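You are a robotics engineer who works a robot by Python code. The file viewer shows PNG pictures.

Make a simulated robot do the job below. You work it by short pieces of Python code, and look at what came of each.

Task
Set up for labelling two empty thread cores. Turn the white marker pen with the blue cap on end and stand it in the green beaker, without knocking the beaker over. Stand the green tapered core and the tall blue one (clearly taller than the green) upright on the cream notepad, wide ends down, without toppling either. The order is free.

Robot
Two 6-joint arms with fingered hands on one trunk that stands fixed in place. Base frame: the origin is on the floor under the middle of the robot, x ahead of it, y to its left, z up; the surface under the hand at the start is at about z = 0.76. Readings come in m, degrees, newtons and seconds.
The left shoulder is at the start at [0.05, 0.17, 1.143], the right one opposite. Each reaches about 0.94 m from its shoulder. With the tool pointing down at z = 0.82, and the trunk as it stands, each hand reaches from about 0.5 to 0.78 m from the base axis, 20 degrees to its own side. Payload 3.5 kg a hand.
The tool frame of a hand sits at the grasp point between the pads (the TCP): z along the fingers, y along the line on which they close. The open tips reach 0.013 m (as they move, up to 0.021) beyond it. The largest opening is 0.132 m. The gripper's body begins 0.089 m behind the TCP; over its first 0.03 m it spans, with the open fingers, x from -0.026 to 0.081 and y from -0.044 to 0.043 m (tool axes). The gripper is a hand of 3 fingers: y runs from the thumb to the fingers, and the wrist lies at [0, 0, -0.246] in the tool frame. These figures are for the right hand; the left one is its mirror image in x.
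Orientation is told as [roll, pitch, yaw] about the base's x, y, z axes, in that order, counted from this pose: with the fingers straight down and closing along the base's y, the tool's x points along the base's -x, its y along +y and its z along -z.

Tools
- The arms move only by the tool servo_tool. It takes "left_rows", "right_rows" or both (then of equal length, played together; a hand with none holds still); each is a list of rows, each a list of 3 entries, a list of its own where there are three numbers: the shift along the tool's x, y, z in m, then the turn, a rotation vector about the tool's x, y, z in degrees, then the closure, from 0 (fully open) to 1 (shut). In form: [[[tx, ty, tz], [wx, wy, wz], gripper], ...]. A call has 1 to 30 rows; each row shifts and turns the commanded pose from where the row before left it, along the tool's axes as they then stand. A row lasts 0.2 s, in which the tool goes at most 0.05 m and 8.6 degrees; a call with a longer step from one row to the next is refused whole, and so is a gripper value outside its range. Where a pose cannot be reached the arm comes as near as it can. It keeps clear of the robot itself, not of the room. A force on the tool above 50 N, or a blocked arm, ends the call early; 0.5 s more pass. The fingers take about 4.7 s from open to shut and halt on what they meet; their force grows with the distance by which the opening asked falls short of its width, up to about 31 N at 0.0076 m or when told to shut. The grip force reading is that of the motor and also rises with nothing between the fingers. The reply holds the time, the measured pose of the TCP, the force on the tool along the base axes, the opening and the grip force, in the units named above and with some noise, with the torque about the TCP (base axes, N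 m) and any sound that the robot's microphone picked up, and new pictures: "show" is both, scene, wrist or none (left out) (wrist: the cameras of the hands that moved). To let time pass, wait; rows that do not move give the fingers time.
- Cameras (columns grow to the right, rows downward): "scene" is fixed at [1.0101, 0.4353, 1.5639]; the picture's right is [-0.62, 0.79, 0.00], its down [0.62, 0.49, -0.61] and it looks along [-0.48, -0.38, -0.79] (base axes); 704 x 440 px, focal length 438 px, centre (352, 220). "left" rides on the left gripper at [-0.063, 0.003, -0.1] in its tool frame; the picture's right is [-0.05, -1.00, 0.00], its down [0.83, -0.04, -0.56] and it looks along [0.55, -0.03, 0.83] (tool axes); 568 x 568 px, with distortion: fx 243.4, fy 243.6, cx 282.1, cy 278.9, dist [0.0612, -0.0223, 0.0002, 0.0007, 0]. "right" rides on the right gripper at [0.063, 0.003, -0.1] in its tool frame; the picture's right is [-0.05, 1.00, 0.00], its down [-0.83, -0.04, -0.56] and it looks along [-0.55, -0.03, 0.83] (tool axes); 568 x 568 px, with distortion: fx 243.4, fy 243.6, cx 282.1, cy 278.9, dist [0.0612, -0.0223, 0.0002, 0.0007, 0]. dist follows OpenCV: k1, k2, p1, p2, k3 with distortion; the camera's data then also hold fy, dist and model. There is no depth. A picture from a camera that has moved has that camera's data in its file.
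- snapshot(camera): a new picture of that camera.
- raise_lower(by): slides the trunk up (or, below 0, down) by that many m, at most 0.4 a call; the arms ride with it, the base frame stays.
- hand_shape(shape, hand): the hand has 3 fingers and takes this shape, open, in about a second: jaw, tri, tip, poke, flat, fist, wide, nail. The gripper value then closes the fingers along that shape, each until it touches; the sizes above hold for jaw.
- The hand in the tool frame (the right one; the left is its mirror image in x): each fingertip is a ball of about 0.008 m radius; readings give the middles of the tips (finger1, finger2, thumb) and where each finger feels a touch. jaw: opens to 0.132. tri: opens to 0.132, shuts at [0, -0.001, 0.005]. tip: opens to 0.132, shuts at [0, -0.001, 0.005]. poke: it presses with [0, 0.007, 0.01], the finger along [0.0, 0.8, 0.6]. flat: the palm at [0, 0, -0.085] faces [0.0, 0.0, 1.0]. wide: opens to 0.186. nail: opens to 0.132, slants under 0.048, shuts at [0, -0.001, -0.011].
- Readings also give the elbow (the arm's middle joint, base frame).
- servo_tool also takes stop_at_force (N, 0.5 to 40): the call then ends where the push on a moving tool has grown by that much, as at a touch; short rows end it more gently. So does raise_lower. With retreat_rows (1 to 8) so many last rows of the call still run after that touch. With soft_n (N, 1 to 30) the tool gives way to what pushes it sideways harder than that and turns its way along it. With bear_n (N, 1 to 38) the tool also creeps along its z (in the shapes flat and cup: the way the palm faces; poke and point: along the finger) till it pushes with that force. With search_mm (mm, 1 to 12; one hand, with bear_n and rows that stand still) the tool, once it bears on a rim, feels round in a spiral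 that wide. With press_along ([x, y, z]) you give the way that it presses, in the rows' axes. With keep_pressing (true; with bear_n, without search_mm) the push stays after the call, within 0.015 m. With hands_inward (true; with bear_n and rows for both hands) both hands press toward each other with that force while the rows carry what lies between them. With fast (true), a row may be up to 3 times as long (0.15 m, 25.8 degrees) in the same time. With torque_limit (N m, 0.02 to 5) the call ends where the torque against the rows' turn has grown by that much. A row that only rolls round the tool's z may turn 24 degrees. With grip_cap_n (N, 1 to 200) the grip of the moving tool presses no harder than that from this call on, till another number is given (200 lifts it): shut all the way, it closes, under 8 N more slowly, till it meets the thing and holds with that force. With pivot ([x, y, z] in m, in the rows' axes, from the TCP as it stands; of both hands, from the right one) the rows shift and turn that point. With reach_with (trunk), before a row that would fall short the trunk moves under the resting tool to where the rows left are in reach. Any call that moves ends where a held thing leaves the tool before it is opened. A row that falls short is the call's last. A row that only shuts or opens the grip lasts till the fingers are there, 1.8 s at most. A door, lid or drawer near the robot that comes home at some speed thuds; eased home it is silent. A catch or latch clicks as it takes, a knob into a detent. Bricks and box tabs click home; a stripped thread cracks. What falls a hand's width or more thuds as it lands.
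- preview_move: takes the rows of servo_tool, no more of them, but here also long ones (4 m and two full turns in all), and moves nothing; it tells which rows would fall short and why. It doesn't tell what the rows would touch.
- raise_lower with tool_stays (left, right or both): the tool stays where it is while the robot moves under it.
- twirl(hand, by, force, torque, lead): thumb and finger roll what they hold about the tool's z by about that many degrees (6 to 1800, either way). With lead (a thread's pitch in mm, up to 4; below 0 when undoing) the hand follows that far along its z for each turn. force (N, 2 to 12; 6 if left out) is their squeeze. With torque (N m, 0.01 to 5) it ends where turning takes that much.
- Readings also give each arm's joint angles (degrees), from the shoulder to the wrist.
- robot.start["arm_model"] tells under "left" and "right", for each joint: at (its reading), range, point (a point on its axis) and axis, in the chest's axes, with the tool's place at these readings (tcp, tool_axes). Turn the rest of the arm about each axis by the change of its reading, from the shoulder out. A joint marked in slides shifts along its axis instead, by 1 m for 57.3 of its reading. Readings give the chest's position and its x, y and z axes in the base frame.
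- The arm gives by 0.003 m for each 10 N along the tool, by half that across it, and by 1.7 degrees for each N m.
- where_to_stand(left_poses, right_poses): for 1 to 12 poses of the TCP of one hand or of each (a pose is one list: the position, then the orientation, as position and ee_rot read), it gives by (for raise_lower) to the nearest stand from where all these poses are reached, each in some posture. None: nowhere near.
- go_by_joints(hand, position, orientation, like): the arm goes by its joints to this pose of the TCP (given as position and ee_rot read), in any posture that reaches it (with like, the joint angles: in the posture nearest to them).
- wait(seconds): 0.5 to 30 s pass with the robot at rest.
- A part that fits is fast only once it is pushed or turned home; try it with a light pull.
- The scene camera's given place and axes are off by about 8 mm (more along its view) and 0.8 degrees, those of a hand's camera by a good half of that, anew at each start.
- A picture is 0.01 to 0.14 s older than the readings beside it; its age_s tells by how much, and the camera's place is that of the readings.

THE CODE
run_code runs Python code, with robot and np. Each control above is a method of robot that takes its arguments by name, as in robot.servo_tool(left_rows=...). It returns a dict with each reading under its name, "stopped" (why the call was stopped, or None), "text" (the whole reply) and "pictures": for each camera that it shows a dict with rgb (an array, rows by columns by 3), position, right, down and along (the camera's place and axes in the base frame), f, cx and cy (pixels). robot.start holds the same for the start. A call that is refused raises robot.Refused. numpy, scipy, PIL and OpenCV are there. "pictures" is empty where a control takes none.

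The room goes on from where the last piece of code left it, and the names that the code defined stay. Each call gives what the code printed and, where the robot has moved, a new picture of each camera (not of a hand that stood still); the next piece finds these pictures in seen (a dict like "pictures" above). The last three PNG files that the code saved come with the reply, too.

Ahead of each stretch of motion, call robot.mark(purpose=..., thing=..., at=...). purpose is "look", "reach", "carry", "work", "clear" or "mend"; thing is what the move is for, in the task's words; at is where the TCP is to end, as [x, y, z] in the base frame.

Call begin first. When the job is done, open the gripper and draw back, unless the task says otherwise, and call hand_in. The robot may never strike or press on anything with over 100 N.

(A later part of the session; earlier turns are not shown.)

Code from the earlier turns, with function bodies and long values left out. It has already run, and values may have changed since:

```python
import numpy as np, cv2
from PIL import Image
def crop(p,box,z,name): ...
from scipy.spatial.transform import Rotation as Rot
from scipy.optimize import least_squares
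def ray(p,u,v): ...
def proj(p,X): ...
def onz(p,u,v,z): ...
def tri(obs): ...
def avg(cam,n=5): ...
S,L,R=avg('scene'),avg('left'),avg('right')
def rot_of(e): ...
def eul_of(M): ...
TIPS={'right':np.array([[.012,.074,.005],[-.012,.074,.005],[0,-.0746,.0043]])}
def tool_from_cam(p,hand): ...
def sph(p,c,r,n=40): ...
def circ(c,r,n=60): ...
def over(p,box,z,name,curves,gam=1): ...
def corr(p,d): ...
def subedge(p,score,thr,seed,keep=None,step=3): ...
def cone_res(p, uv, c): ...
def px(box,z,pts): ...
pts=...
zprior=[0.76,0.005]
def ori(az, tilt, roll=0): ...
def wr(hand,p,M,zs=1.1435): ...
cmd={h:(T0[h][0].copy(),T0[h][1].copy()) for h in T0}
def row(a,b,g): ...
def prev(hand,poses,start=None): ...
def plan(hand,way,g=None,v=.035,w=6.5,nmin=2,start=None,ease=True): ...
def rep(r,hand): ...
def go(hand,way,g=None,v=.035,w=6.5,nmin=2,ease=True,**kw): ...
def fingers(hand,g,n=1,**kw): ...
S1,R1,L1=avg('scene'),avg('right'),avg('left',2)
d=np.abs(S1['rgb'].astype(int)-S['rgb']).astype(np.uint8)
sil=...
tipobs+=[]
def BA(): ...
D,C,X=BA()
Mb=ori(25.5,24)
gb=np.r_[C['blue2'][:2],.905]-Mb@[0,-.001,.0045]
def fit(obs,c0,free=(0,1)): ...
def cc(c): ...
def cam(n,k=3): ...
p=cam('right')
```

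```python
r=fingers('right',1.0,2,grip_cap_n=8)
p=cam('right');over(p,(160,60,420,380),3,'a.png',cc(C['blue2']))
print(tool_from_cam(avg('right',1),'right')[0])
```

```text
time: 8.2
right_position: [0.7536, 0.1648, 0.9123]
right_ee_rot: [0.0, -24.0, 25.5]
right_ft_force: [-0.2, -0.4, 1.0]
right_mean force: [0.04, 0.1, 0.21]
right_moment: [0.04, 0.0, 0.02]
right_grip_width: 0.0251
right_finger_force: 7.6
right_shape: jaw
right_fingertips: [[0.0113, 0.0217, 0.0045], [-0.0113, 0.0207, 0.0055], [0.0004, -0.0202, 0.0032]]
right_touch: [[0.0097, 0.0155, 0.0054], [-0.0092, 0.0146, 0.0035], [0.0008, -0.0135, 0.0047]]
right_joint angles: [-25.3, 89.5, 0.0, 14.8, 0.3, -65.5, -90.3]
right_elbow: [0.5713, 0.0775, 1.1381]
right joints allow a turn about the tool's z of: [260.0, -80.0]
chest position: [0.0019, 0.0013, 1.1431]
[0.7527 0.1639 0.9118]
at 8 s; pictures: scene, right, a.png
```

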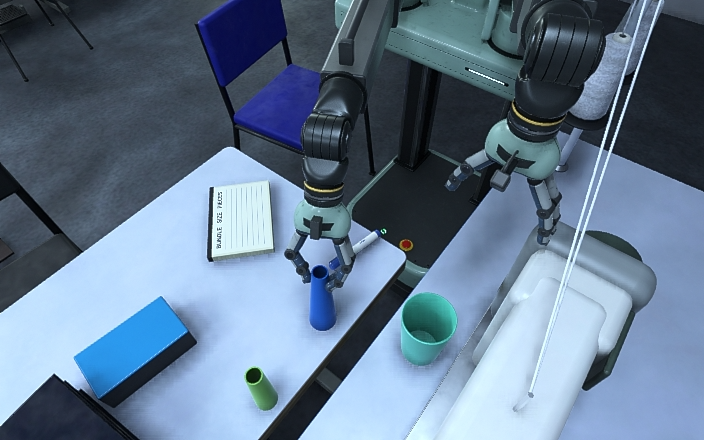

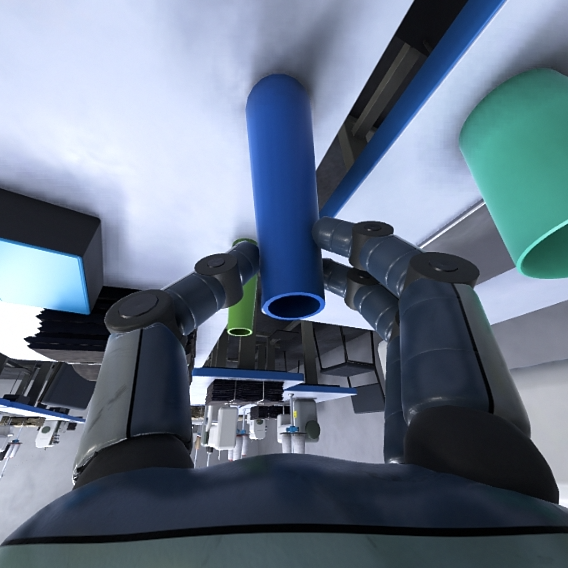

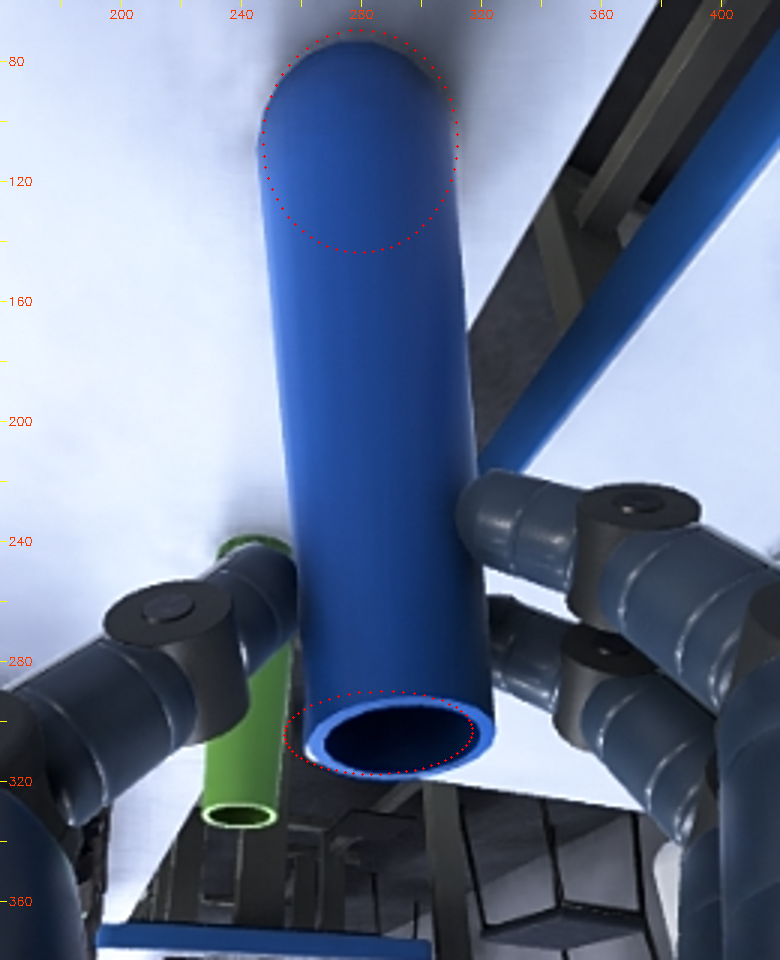

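```python
u=np.array([.674,.739]);pc=np.array([.685,-.135])
Mb2=ori(0,24);tb=np.r_[pc-.051*u,.905+.0186]-Mb2@[0,0,.0045]
robot.mark(purpose='carry',thing='tall blue core',at=tb.tolist())
r=go('right',[(gb+[-.006,-.006,.04],Mb),([.70,0,.98],ori(13,24)),(tb+[.003,.012,.04],ori(1,24)),(tb+[0,0,.012],Mb2)],v=.028)
def bluemask(p):
    a=p['rgb'].astype(float);return (a[...,2]-a[...,0])/(a.sum(2)+20)
p=avg('right',3);over(corr(p,D['right']),(160,40,420,360),3,'a.png',cc(np.r_[pc-.051*u,.7768+.012,C['blue'][3:]]))
```

```text
17 rows; aim [ 0.6488 -0.1727  0.9397] [ -0. -24.  -0.] stopped None
time: 12.1
right_position: [0.6469, -0.1725, 0.9413]
right_ee_rot: [0.0, -23.6, 0.2]
right_ft_force: [-0.1, -0.1, -0.4]
right_moment: [0.0, 0.0, -0.03]
right_grip_width: 0.0254
right_finger_force: 7.6
right_shape: jaw
right_fingertips: [[0.0113, 0.0217, 0.0045], [-0.0113, 0.0207, 0.0055], [0.0004, -0.0202, 0.0032]]
right_touch: [[0.0098, 0.015, 0.0053], [-0.0086, 0.0148, 0.0034], [0.0013, -0.0148, 0.0041]]
right_joint angles: [0.4, 92.8, 0.0, 4.5, 0.2, -69.2, -90.6]
right_elbow: [0.4473, -0.1738, 1.1639]
right joints allow a turn about the tool's z of: [260.0, -80.0]
chest position: [0.0019, 0.0009, 1.1431]
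at 12 s; pictures: scene, right, a.png
```

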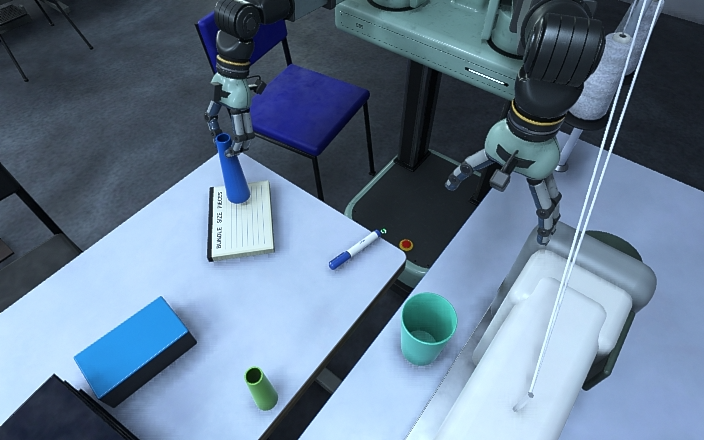

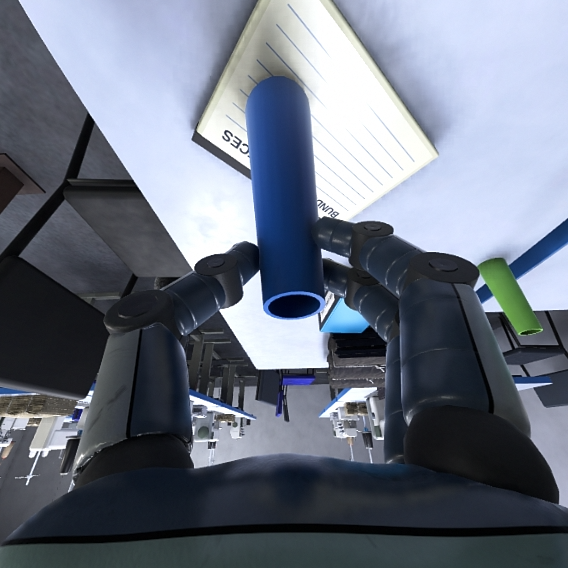

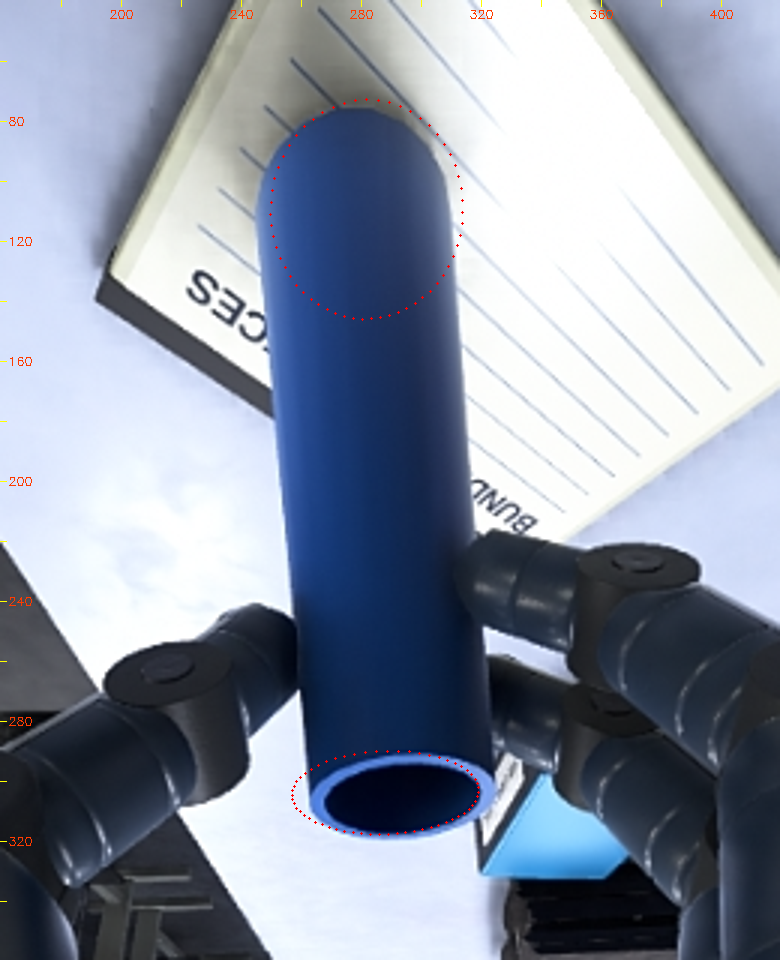

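```python
Mb3=Rot.from_euler('x',1.8,degrees=True).as_matrix()@Mb2
r=go('right',[(tb+[0,0,.005],Mb3),(tb+[0,0,-.006],Mb3)],v=.002,ease=False,stop_at_force=2)
print(tool_from_cam(avg('right',1),'right')[0])
```

```text
10 rows; aim [ 0.6488 -0.1727  0.9217] [  1.9702 -23.9874  -0.8012] stopped stopped in row 9 (right hand): the force on the tool changed by as much as was asked; the commanded pose now lies on the row's line, as far along as the tool got
time: 14.5
right_position: [0.6489, -0.1717, 0.9281]
right_ee_rot: [1.9, -24.1, -0.7]
right_ft_force: [0.4, 0.5, 0.4]
right_moment: [0.01, 0.0, 0.02]
right_grip_width: 0.0259
right_finger_force: 8.3
right_shape: jaw
right_fingertips: [[0.0113, 0.0217, 0.0045], [-0.0113, 0.0207, 0.0055], [0.0004, -0.0202, 0.0032]]
right_touch: [[0.0102, 0.0148, 0.0059], [-0.0088, 0.0144, 0.0037], [0.0006, -0.0138, 0.0035]]
right_joint angles: [1.1, 91.3, 0.0, 4.5, 2.3, -67.4, -91.3]
right_elbow: [0.449, -0.1808, 1.1505]
right joints allow a turn about the tool's z of: [260.0, -80.0]
chest position: [0.0019, 0.0009, 1.143]
stopped in row 9 (right hand): the force on the tool changed by as much as was asked; the commanded pose now lies on the row's line, as far along as the tool got
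[ 0.6481 -0.1726  0.9299]
at 15 s; pictures: scene, right
```

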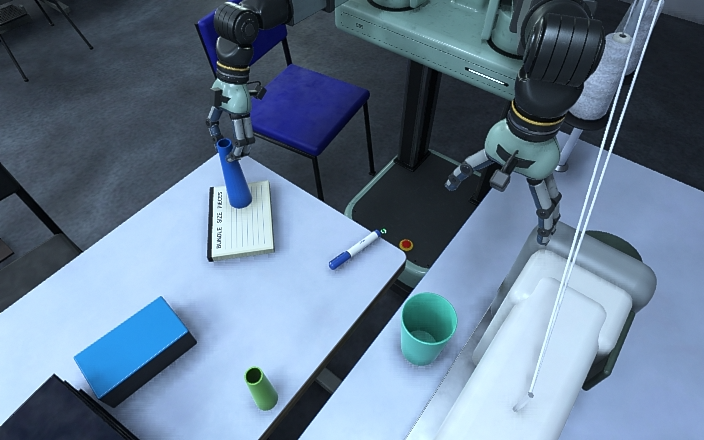

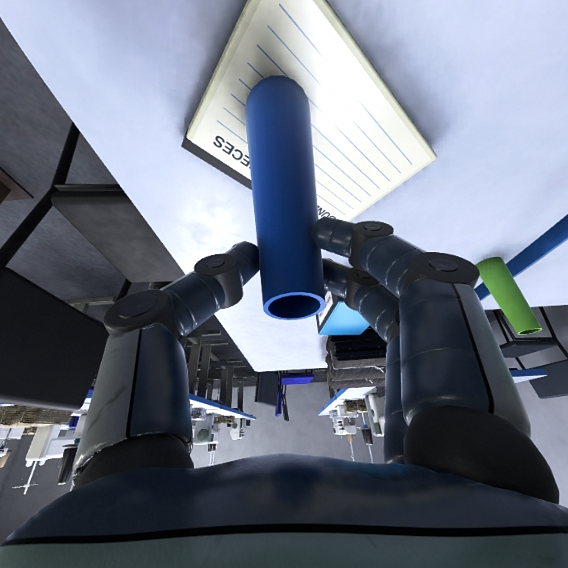

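```python
park=[.57,-.27,1.04]
robot.mark(purpose='clear',thing='tall blue core',at=park)
r=fingers('right',.55,1)
t,M=cmd['right']
r=go('right',[(t-.06*M[:,2],M),(park,ori(-6,12))],g=.4,v=.03)
```

```text
time: 15.7
right_position: [0.649, -0.1716, 0.928]
right_ee_rot: [1.9, -24.1, -0.7]
right_ft_force: [-0.1, 0.0, 0.0]
right_mean force: [-0.03, 0.05, 0.3]
right_moment: [0.0, -0.03, 0.03]
right_grip_width: 0.0589
right_finger_force: 0.2
right_shape: jaw
right_fingertips: [[0.0122, 0.0369, 0.0051], [-0.0119, 0.037, 0.0051], [0.0003, -0.0391, 0.0043]]
right_joint angles: [1.1, 91.3, 0.0, 4.5, 2.3, -67.3, -91.3]
right_elbow: [0.449, -0.1808, 1.1505]
right joints allow a turn about the tool's z of: [260.0, -80.0]
chest position: [0.0019, 0.0009, 1.1431]
9 rows; aim [ 0.57 -0.27  1.04] [ -0. -12.  -6.] stopped None
time: 18.1
right_position: [0.5694, -0.2707, 1.0423]
right_ee_rot: [0.1, -11.8, -6.1]
right_ft_force: [-0.5, 0.5, -1.0]
right_moment: [0.02, 0.02, -0.04]
right_grip_width: 0.0773
right_finger_force: 0.0
right_shape: jaw
right_fingertips: [[0.0129, 0.047, 0.0053], [-0.0116, 0.0475, 0.0047], [0.0001, -0.0483, 0.0039]]
right_joint angles: [11.4, 106.4, 0.0, 4.5, 1.1, -94.7, -95.2]
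right_elbow: [0.4244, -0.246, 1.2556]
right joints allow a turn about the tool's z of: [260.0, -70.0]
chest position: [0.0019, 0.0008, 1.1431]
at 18 s; pictures: scene, right
```

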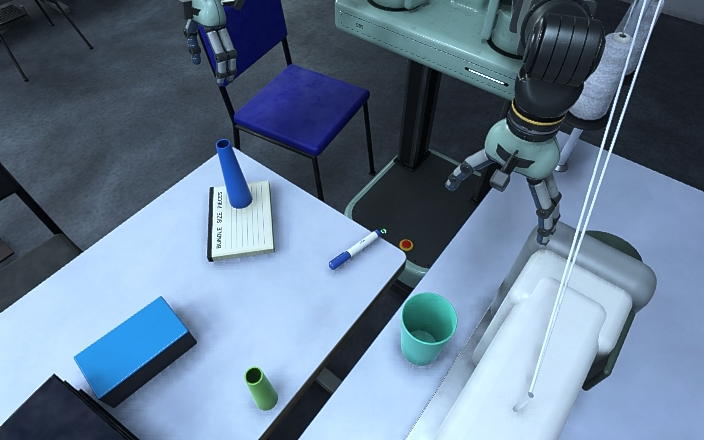

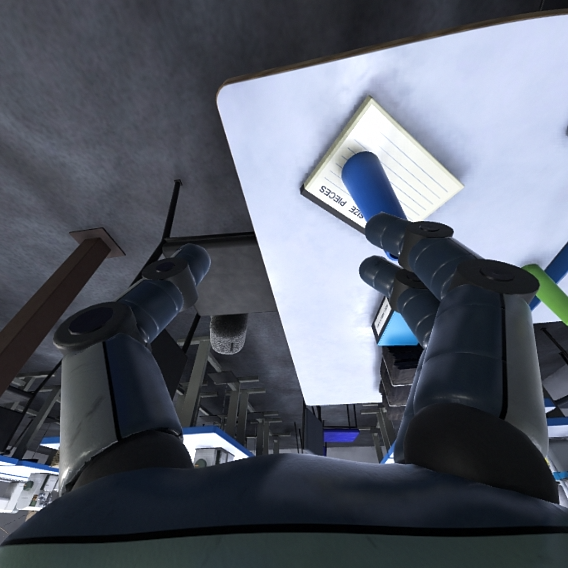

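```python
Mg=ori(1,56);gg=np.r_[C['green'][:2],.861]-Mg@[0,-.0003,.0045]
way=[([.62,.26,1.05],ori(1,10)),([.78,.19,.968],ori(1,42)),(gg-.06*Mg[:,2],Mg)]
print(prev('left',way+[(gg,Mg)]),wr('left',gg,Mg))
robot.mark(purpose='reach',thing='green tapered core',at=gg.tolist())
r=go('left',way,g=.55,v=.034)
L2=avg('left',3);p=corr(L2,D['left']);over(p,(180,130,400,420),4,'a.png',cc(C['green']))
```

```text
every row is in reach
left fingertips at the last pose, as now bent (base frame): [[0.938, 0.259, 0.87], [0.925, 0.259, 0.85], [0.933, 0.11, 0.861]] {'w': array([0.725, 0.181, 1.001]), 'reach': np.float64(0.689), 'az': np.float64(0.9), 'el': np.float64(-11.9), 'bend': np.float64(22.1)}
15 rows; aim [0.8797 0.1834 0.8971] [ -0. -56.   1.] stopped None
time: 22.2
left_position: [0.8795, 0.1831, 0.8957]
left_ee_rot: [-0.1, -55.9, 1.3]
left_ft_force: [-0.3, 1.1, -0.5]
left_moment: [-0.01, 0.0, 0.03]
left_grip_width: 0.059
left_finger_force: 0.1
left_shape: jaw
left_fingertips: [[-0.0112, 0.0376, 0.0051], [0.0118, 0.0379, 0.0056], [-0.0009, -0.0392, 0.0043]]
left_joint angles: [0.9, 80.2, 0.0, 12.3, -0.4, -24.3, 90.5]
left_elbow: [0.5768, 0.1795, 1.0505]
left joints allow a turn about the tool's z of: [260.0, -80.0]
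chest position: [0.002, 0.0006, 1.1431]
at 22 s; pictures: scene, left, a.png
```

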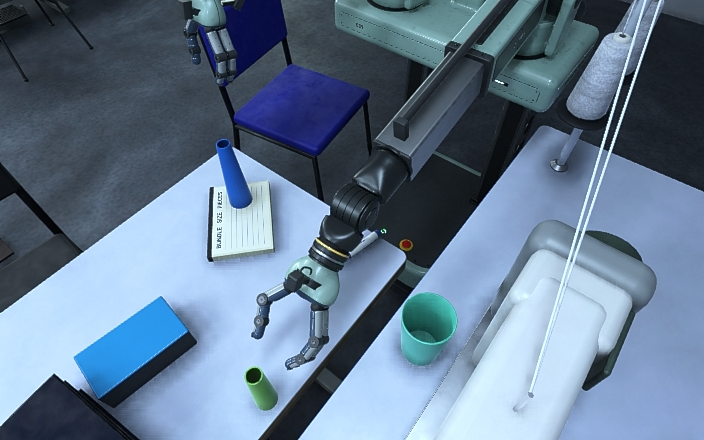

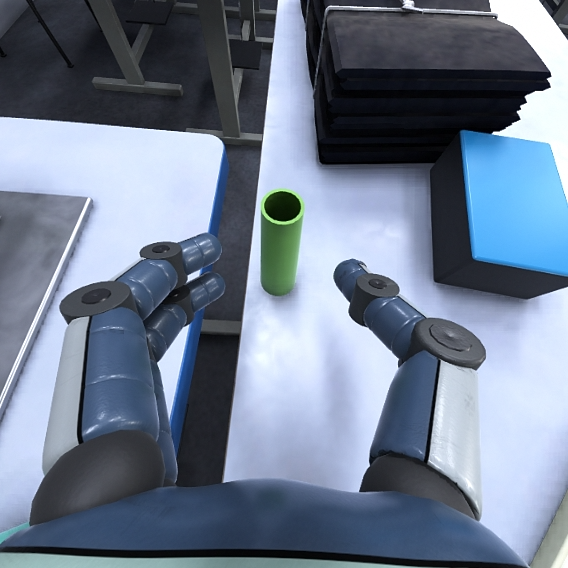

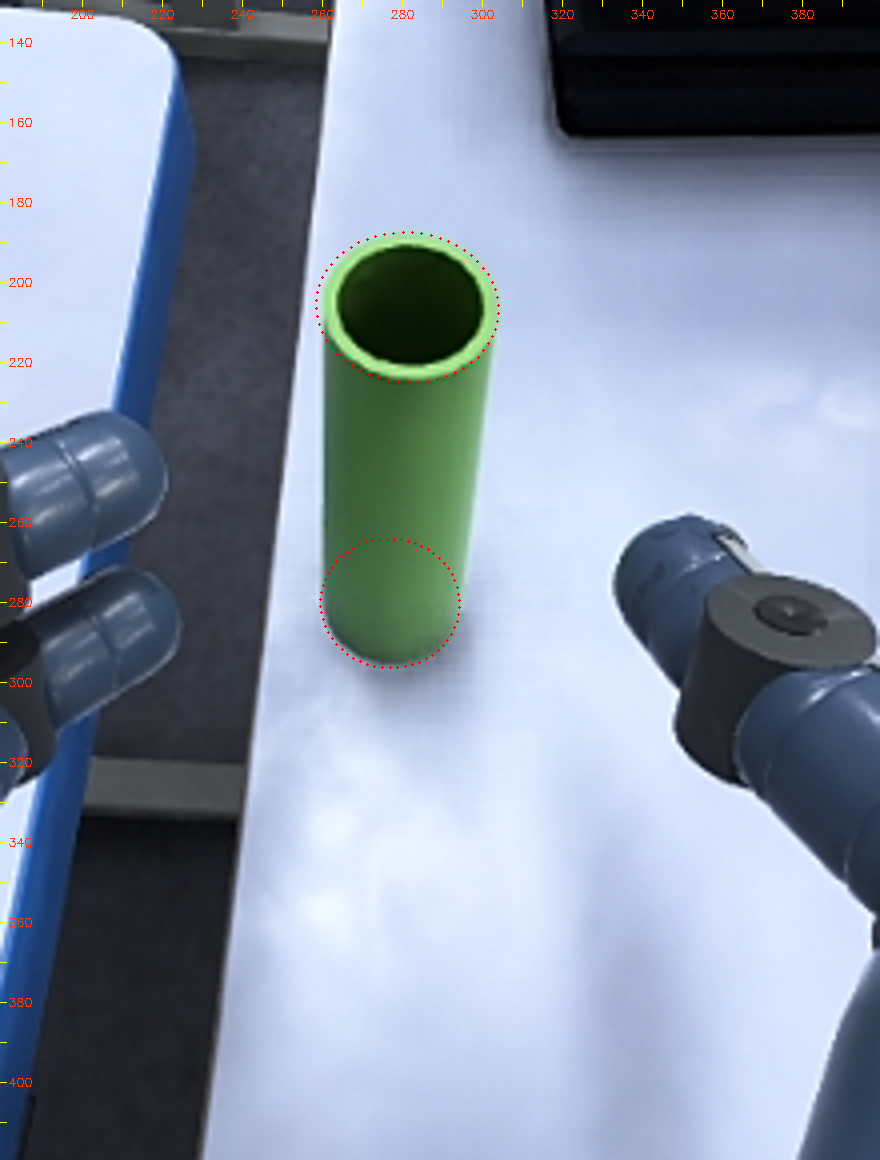

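```python
gg=np.r_[C['green'][:2]+[.0005,-.0003],.861]-Mg@[0,0,.0045]
r=go('left',[(gg,Mg)],g=.6,v=.02)
p=cam('left');over(p,(180,130,400,420),4,'a.png',cc(C['green']))
print(tool_from_cam(avg('left',1),'left')[0])
```

```text
6 rows; aim [0.9299 0.1836 0.8635] [ -0. -56.   1.] stopped None
time: 23.9
left_position: [0.9289, 0.1845, 0.8642]
left_ee_rot: [-0.1, -55.9, 1.3]
left_ft_force: [-0.1, 0.0, 0.6]
left_moment: [0.02, -0.01, -0.01]
left_grip_width: 0.0536
left_finger_force: 0.1
left_shape: jaw
left_fingertips: [[-0.0117, 0.0342, 0.0051], [0.0121, 0.0341, 0.005], [0.0002, -0.036, 0.0043]]
left_joint angles: [0.9, 78.3, 0.0, 15.4, -0.5, -22.4, 90.7]
left_elbow: [0.6261, 0.1801, 1.0221]
left joints allow a turn about the tool's z of: [260.0, -80.0]
chest position: [0.0021, 0.0006, 1.1431]
[0.9289 0.1826 0.8653]
at 24 s; pictures: scene, left, a.png
```

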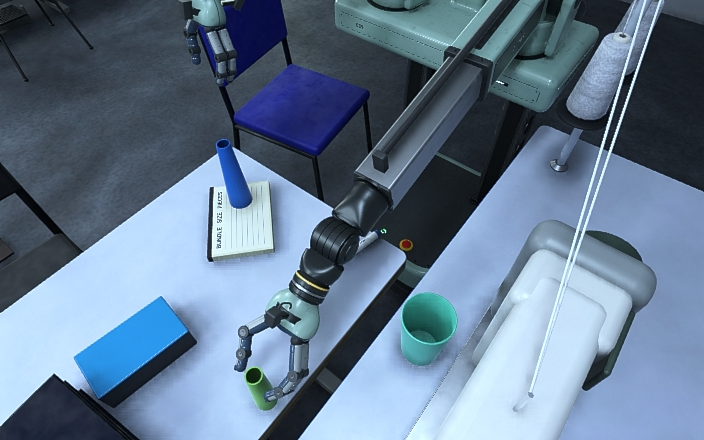

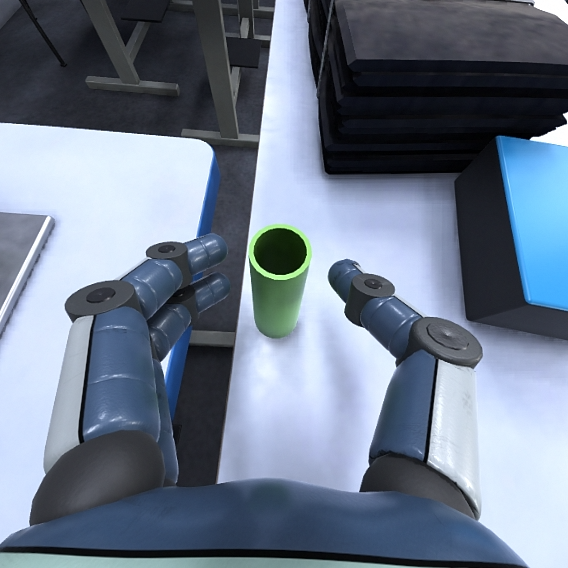

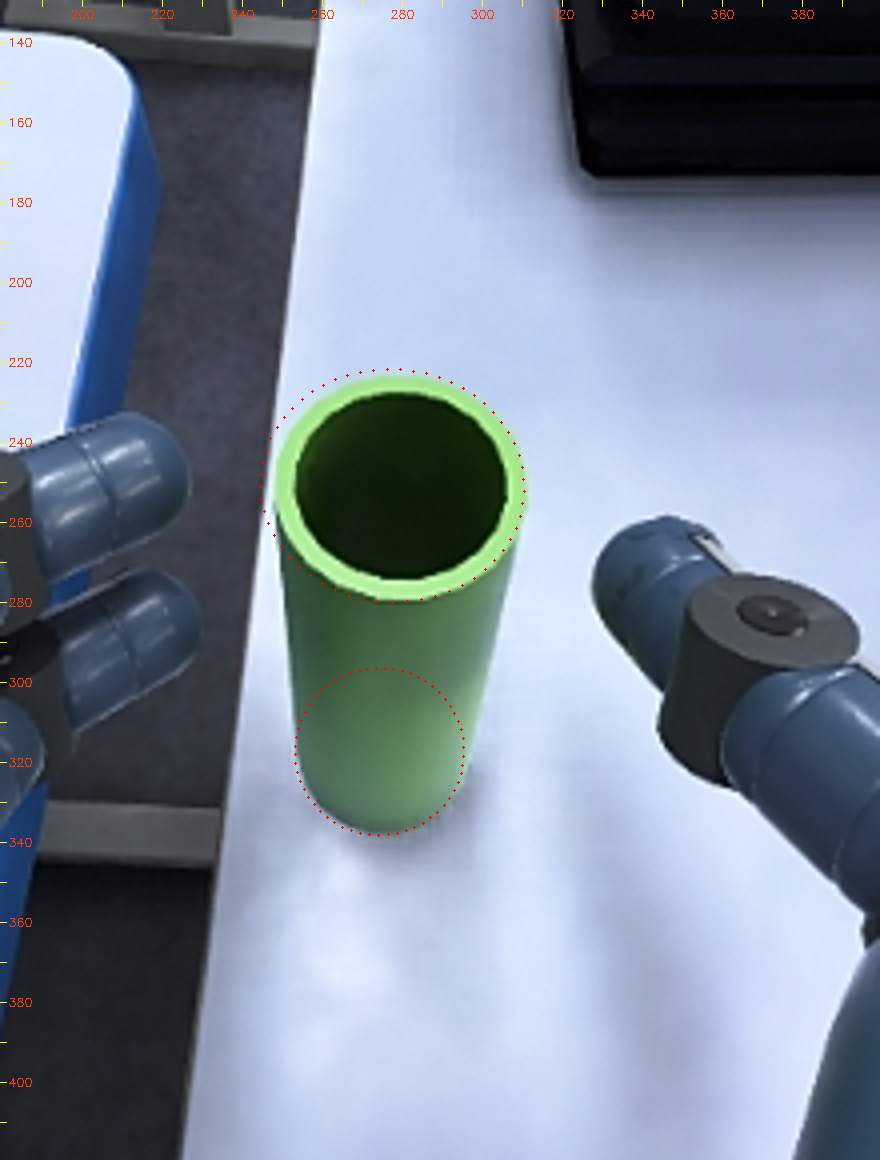

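```python
L3=avg('left',3)
r=fingers('left',1.0,2,grip_cap_n=7)
L4=avg('left',3);over(corr(L4,D['left']),(180,130,400,420),4,'a.png',cc(C['green']))
print(tool_from_cam(L4,'left')[0])
```

```text
time: 26.2
left_position: [0.929, 0.1843, 0.8644]
left_ee_rot: [0.0, -55.9, 1.2]
left_ft_force: [0.7, 0.3, -0.4]
left_mean force: [0.03, 0.06, 0.16]
left_moment: [0.0, 0.02, 0.01]
left_grip_width: 0.026
left_finger_force: 7.4
left_shape: jaw
left_fingertips: [[-0.0121, 0.0195, 0.0054], [0.0118, 0.0193, 0.0045], [0.0002, -0.022, 0.0031]]
left_touch: [[-0.0087, 0.0131, 0.0034], [0.0113, 0.0127, 0.0075], [0.0013, -0.0162, 0.0019]]
left_joint angles: [0.8, 78.3, 0.0, 15.4, -0.6, -22.4, 90.7]
left_elbow: [0.6296, 0.1814, 1.0222]
left joints allow a turn about the tool's z of: [260.0, -80.0]
chest position: [0.002, 0.0006, 1.1431]
[0.929  0.1824 0.8655]
at 26 s; pictures: scene, left, a.png
```

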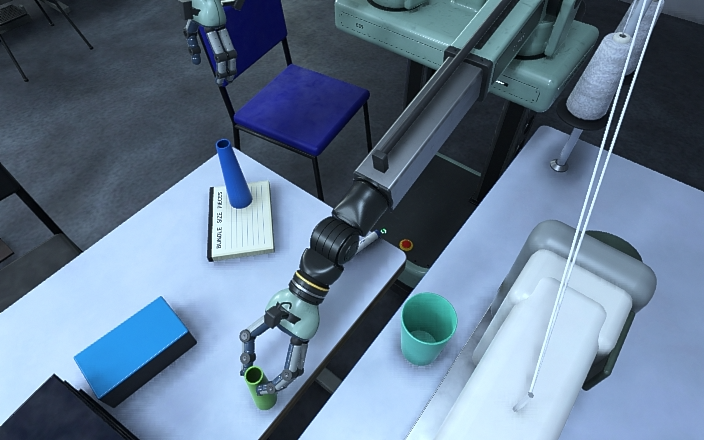

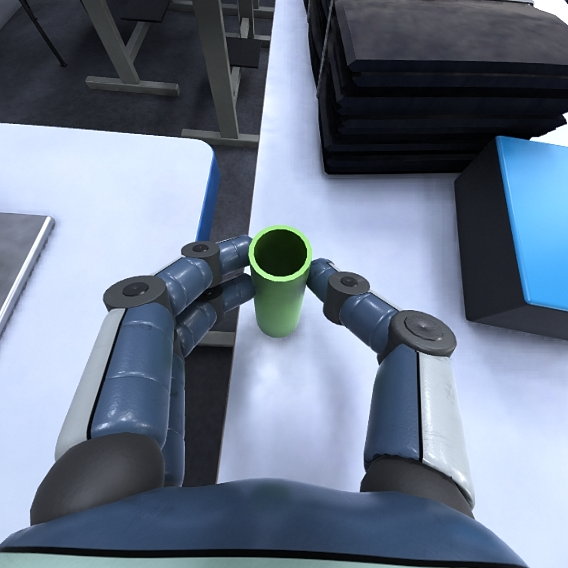

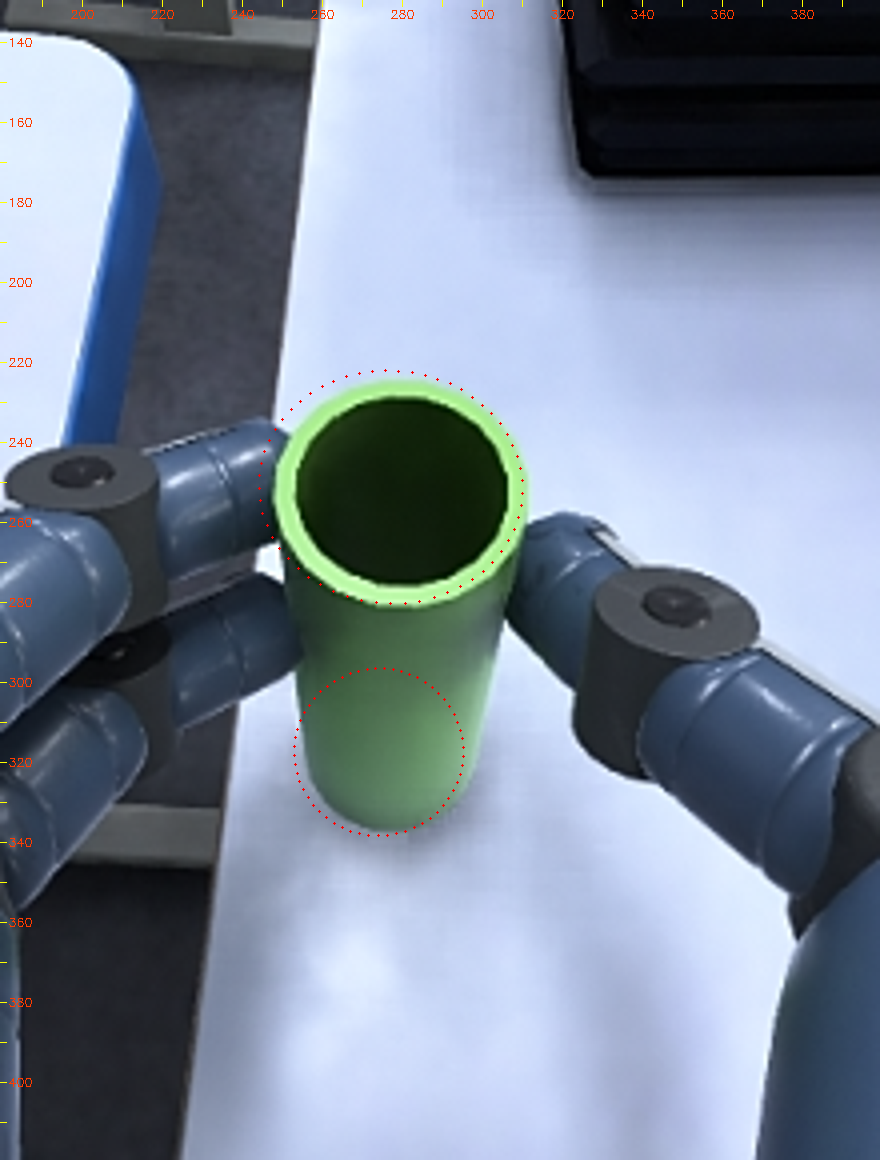

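```python
Mg2=ori(-36,56);tg=np.r_[pc+.053*u,.861+.0186]-Mg2@[0,0,.0045]
way=[(gg+[-.01,-.008,.04],Mg),([.82,.03,.935],ori(-18,56)),(tg+[.008,.014,.04],ori(-34,56)),(tg+[0,0,.011],Mg2)]
print(prev('left',way))
robot.mark(purpose='carry',thing='green tapered core',at=tg.tolist())
r=go('left',way,v=.027,w=5)
L5=avg('left',3);over(corr(L5,D['left']),(180,130,400,420),4,'a.png',cc(np.r_[pc+.053*u,.7768+.011,C['green'][3:]]))
print(tool_from_cam(L5,'left')[0])
```

```text
every row is in reach
left fingertips at the last pose, as now bent (base frame): [[0.736, -0.084, 0.9], [0.726, -0.076, 0.88], [0.706, -0.112, 0.891]]
17 rows; aim [ 0.7177 -0.0936  0.8931] [  0. -56. -36.] stopped None
time: 30.2
left_position: [0.7167, -0.0933, 0.8923]
left_ee_rot: [-0.1, -55.9, -36.0]
left_ft_force: [-0.5, 0.0, 0.1]
left_moment: [-0.04, -0.02, 0.03]
left_grip_width: 0.0262
left_finger_force: 7.0
left_shape: jaw
left_fingertips: [[-0.0118, 0.0181, 0.0057], [0.0118, 0.0193, 0.0045], [0.0002, -0.022, 0.0031]]
left_touch: [[-0.0095, 0.0134, 0.0024], [0.0115, 0.0127, 0.0059], [0.001, -0.0161, 0.0019]]
left_joint angles: [-15.9, 78.0, 0.0, 6.5, 36.6, -28.8, 45.3]
left_elbow: [0.4553, 0.0537, 1.0526]
left joints allow a turn about the tool's z of: [220.0, -120.0]
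chest position: [0.0005, 0.0002, 1.1425]
[ 0.7174 -0.0932  0.8941]
at 30 s; pictures: scene, left, a.png
```

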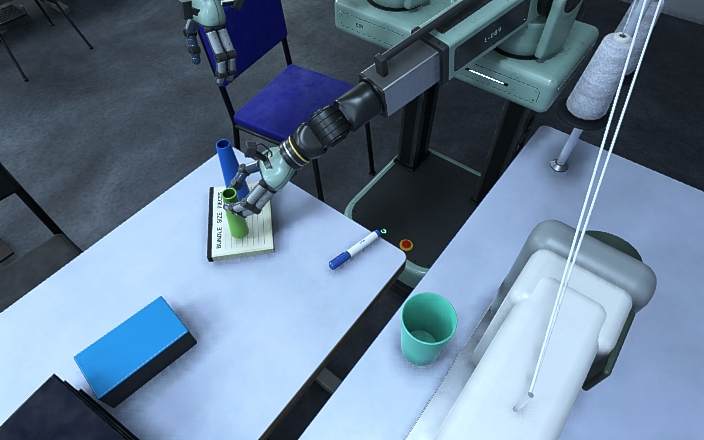

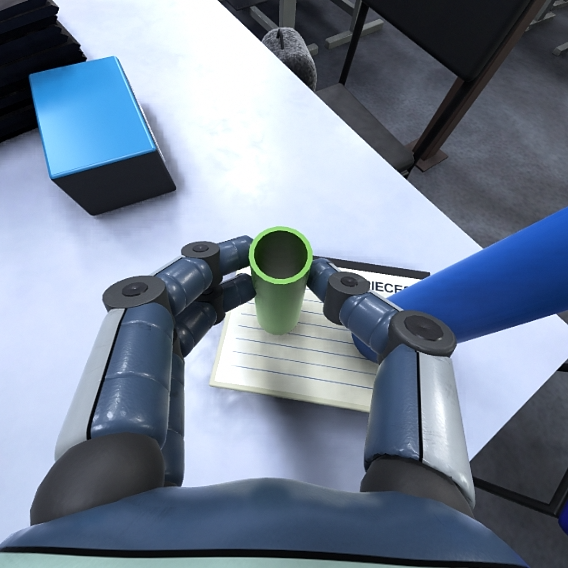

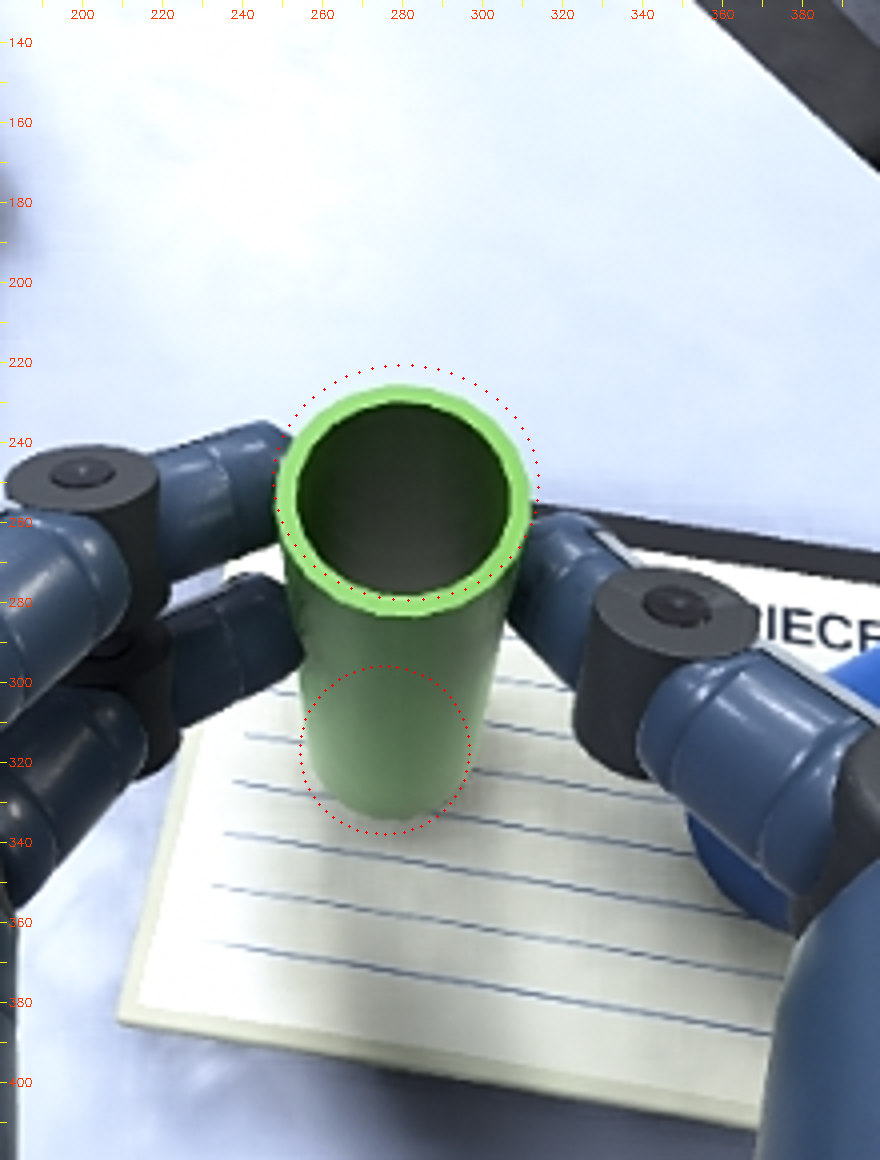

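```python
Mg3=ori(-36,54)
r=go('left',[(tg+[0,0,.005],Mg3),(tg+[0,0,-.006],Mg3)],v=.002,ease=False,stop_at_force=1.8)
L5=avg('left',3);over(corr(L5,D['left']),(180,130,400,420),4,'a.png',cc(np.r_[pc+.053*u,.7768,C['green'][3:]]))
print(tool_from_cam(L5,'left')[0])
```

```text
9 rows; aim [ 0.7177 -0.0936  0.8761] [ -0. -54. -36.] stopped stopped in row 9 (left hand): the force on the tool changed by as much as was asked; the commanded pose now lies on the row's line, as far along as the tool got
time: 32.4
left_position: [0.7165, -0.0948, 0.8822]
left_ee_rot: [0.1, -53.9, -36.2]
left_ft_force: [-0.2, 0.1, 1.1]
left_moment: [-0.02, 0.02, 0.0]
left_grip_width: 0.0264
left_finger_force: 7.7
left_shape: jaw
left_fingertips: [[-0.0118, 0.0181, 0.0057], [0.0118, 0.0193, 0.0045], [0.0002, -0.022, 0.0031]]
left_touch: [[-0.0089, 0.0134, 0.0016], [0.0108, 0.0128, 0.0053], [0.0014, -0.0164, 0.0018]]
left_joint angles: [-16.3, 77.7, 0.0, 6.8, 33.5, -29.7, 48.0]
left_elbow: [0.4638, 0.0494, 1.049]
left joints allow a turn about the tool's z of: [220.0, -120.0]
chest position: [0.0004, 0.0002, 1.1425]
stopped in row 9 (left hand): the force on the tool changed by as much as was asked; the commanded pose now lies on the row's line, as far along as the tool got
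[ 0.7169 -0.0936  0.8844]
at 32 s; pictures: scene, left, a.png
```

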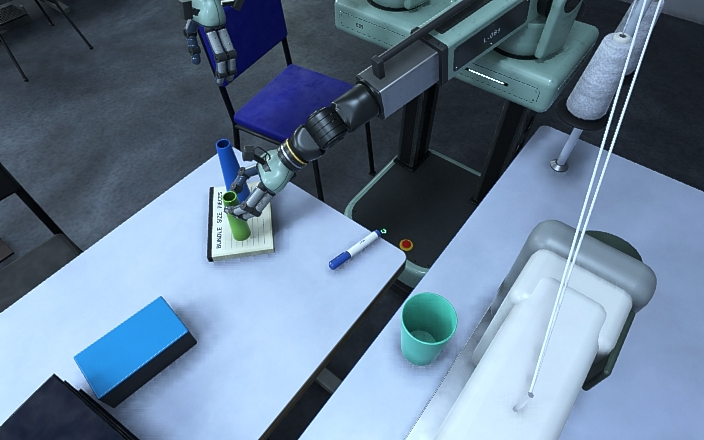

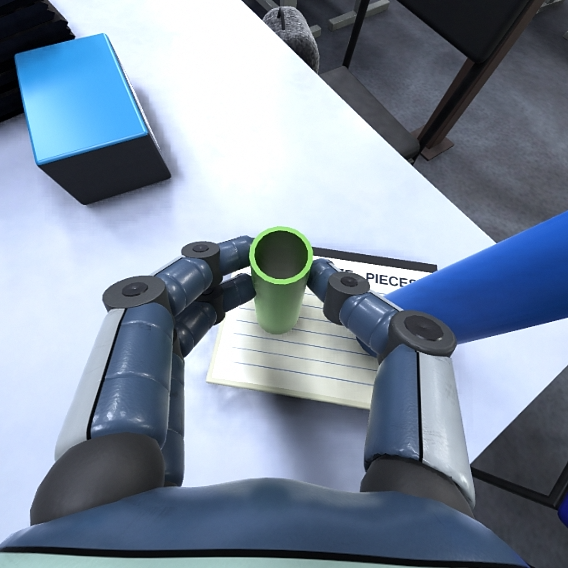

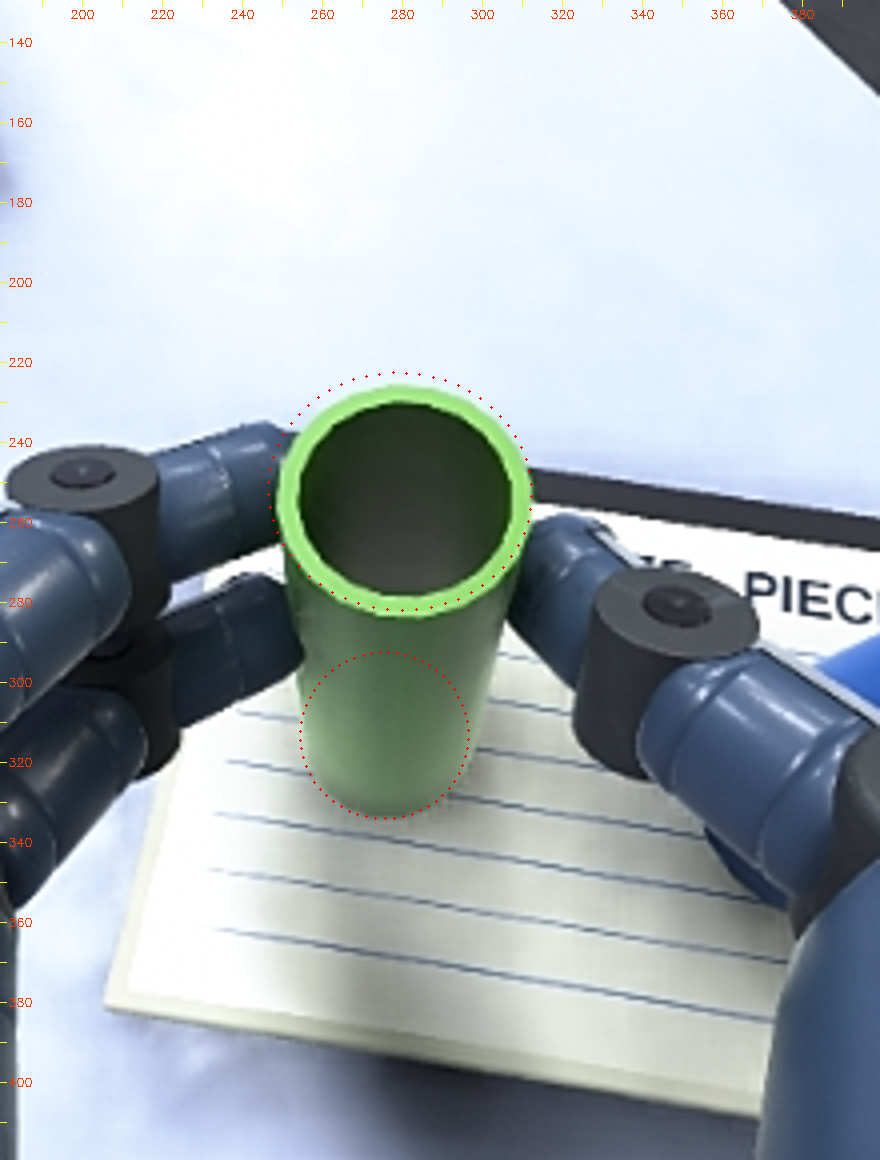

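```python
over(R1,(280,0,380,115),9,'a.png',[],.8)
over(L,(405,85,500,210),9,'b.png',[],.8)
over(R,(440,95,535,215),9,'c.png',[],.8)
```

```text
at 32 s; pictures: a.png, b.png, c.png
```

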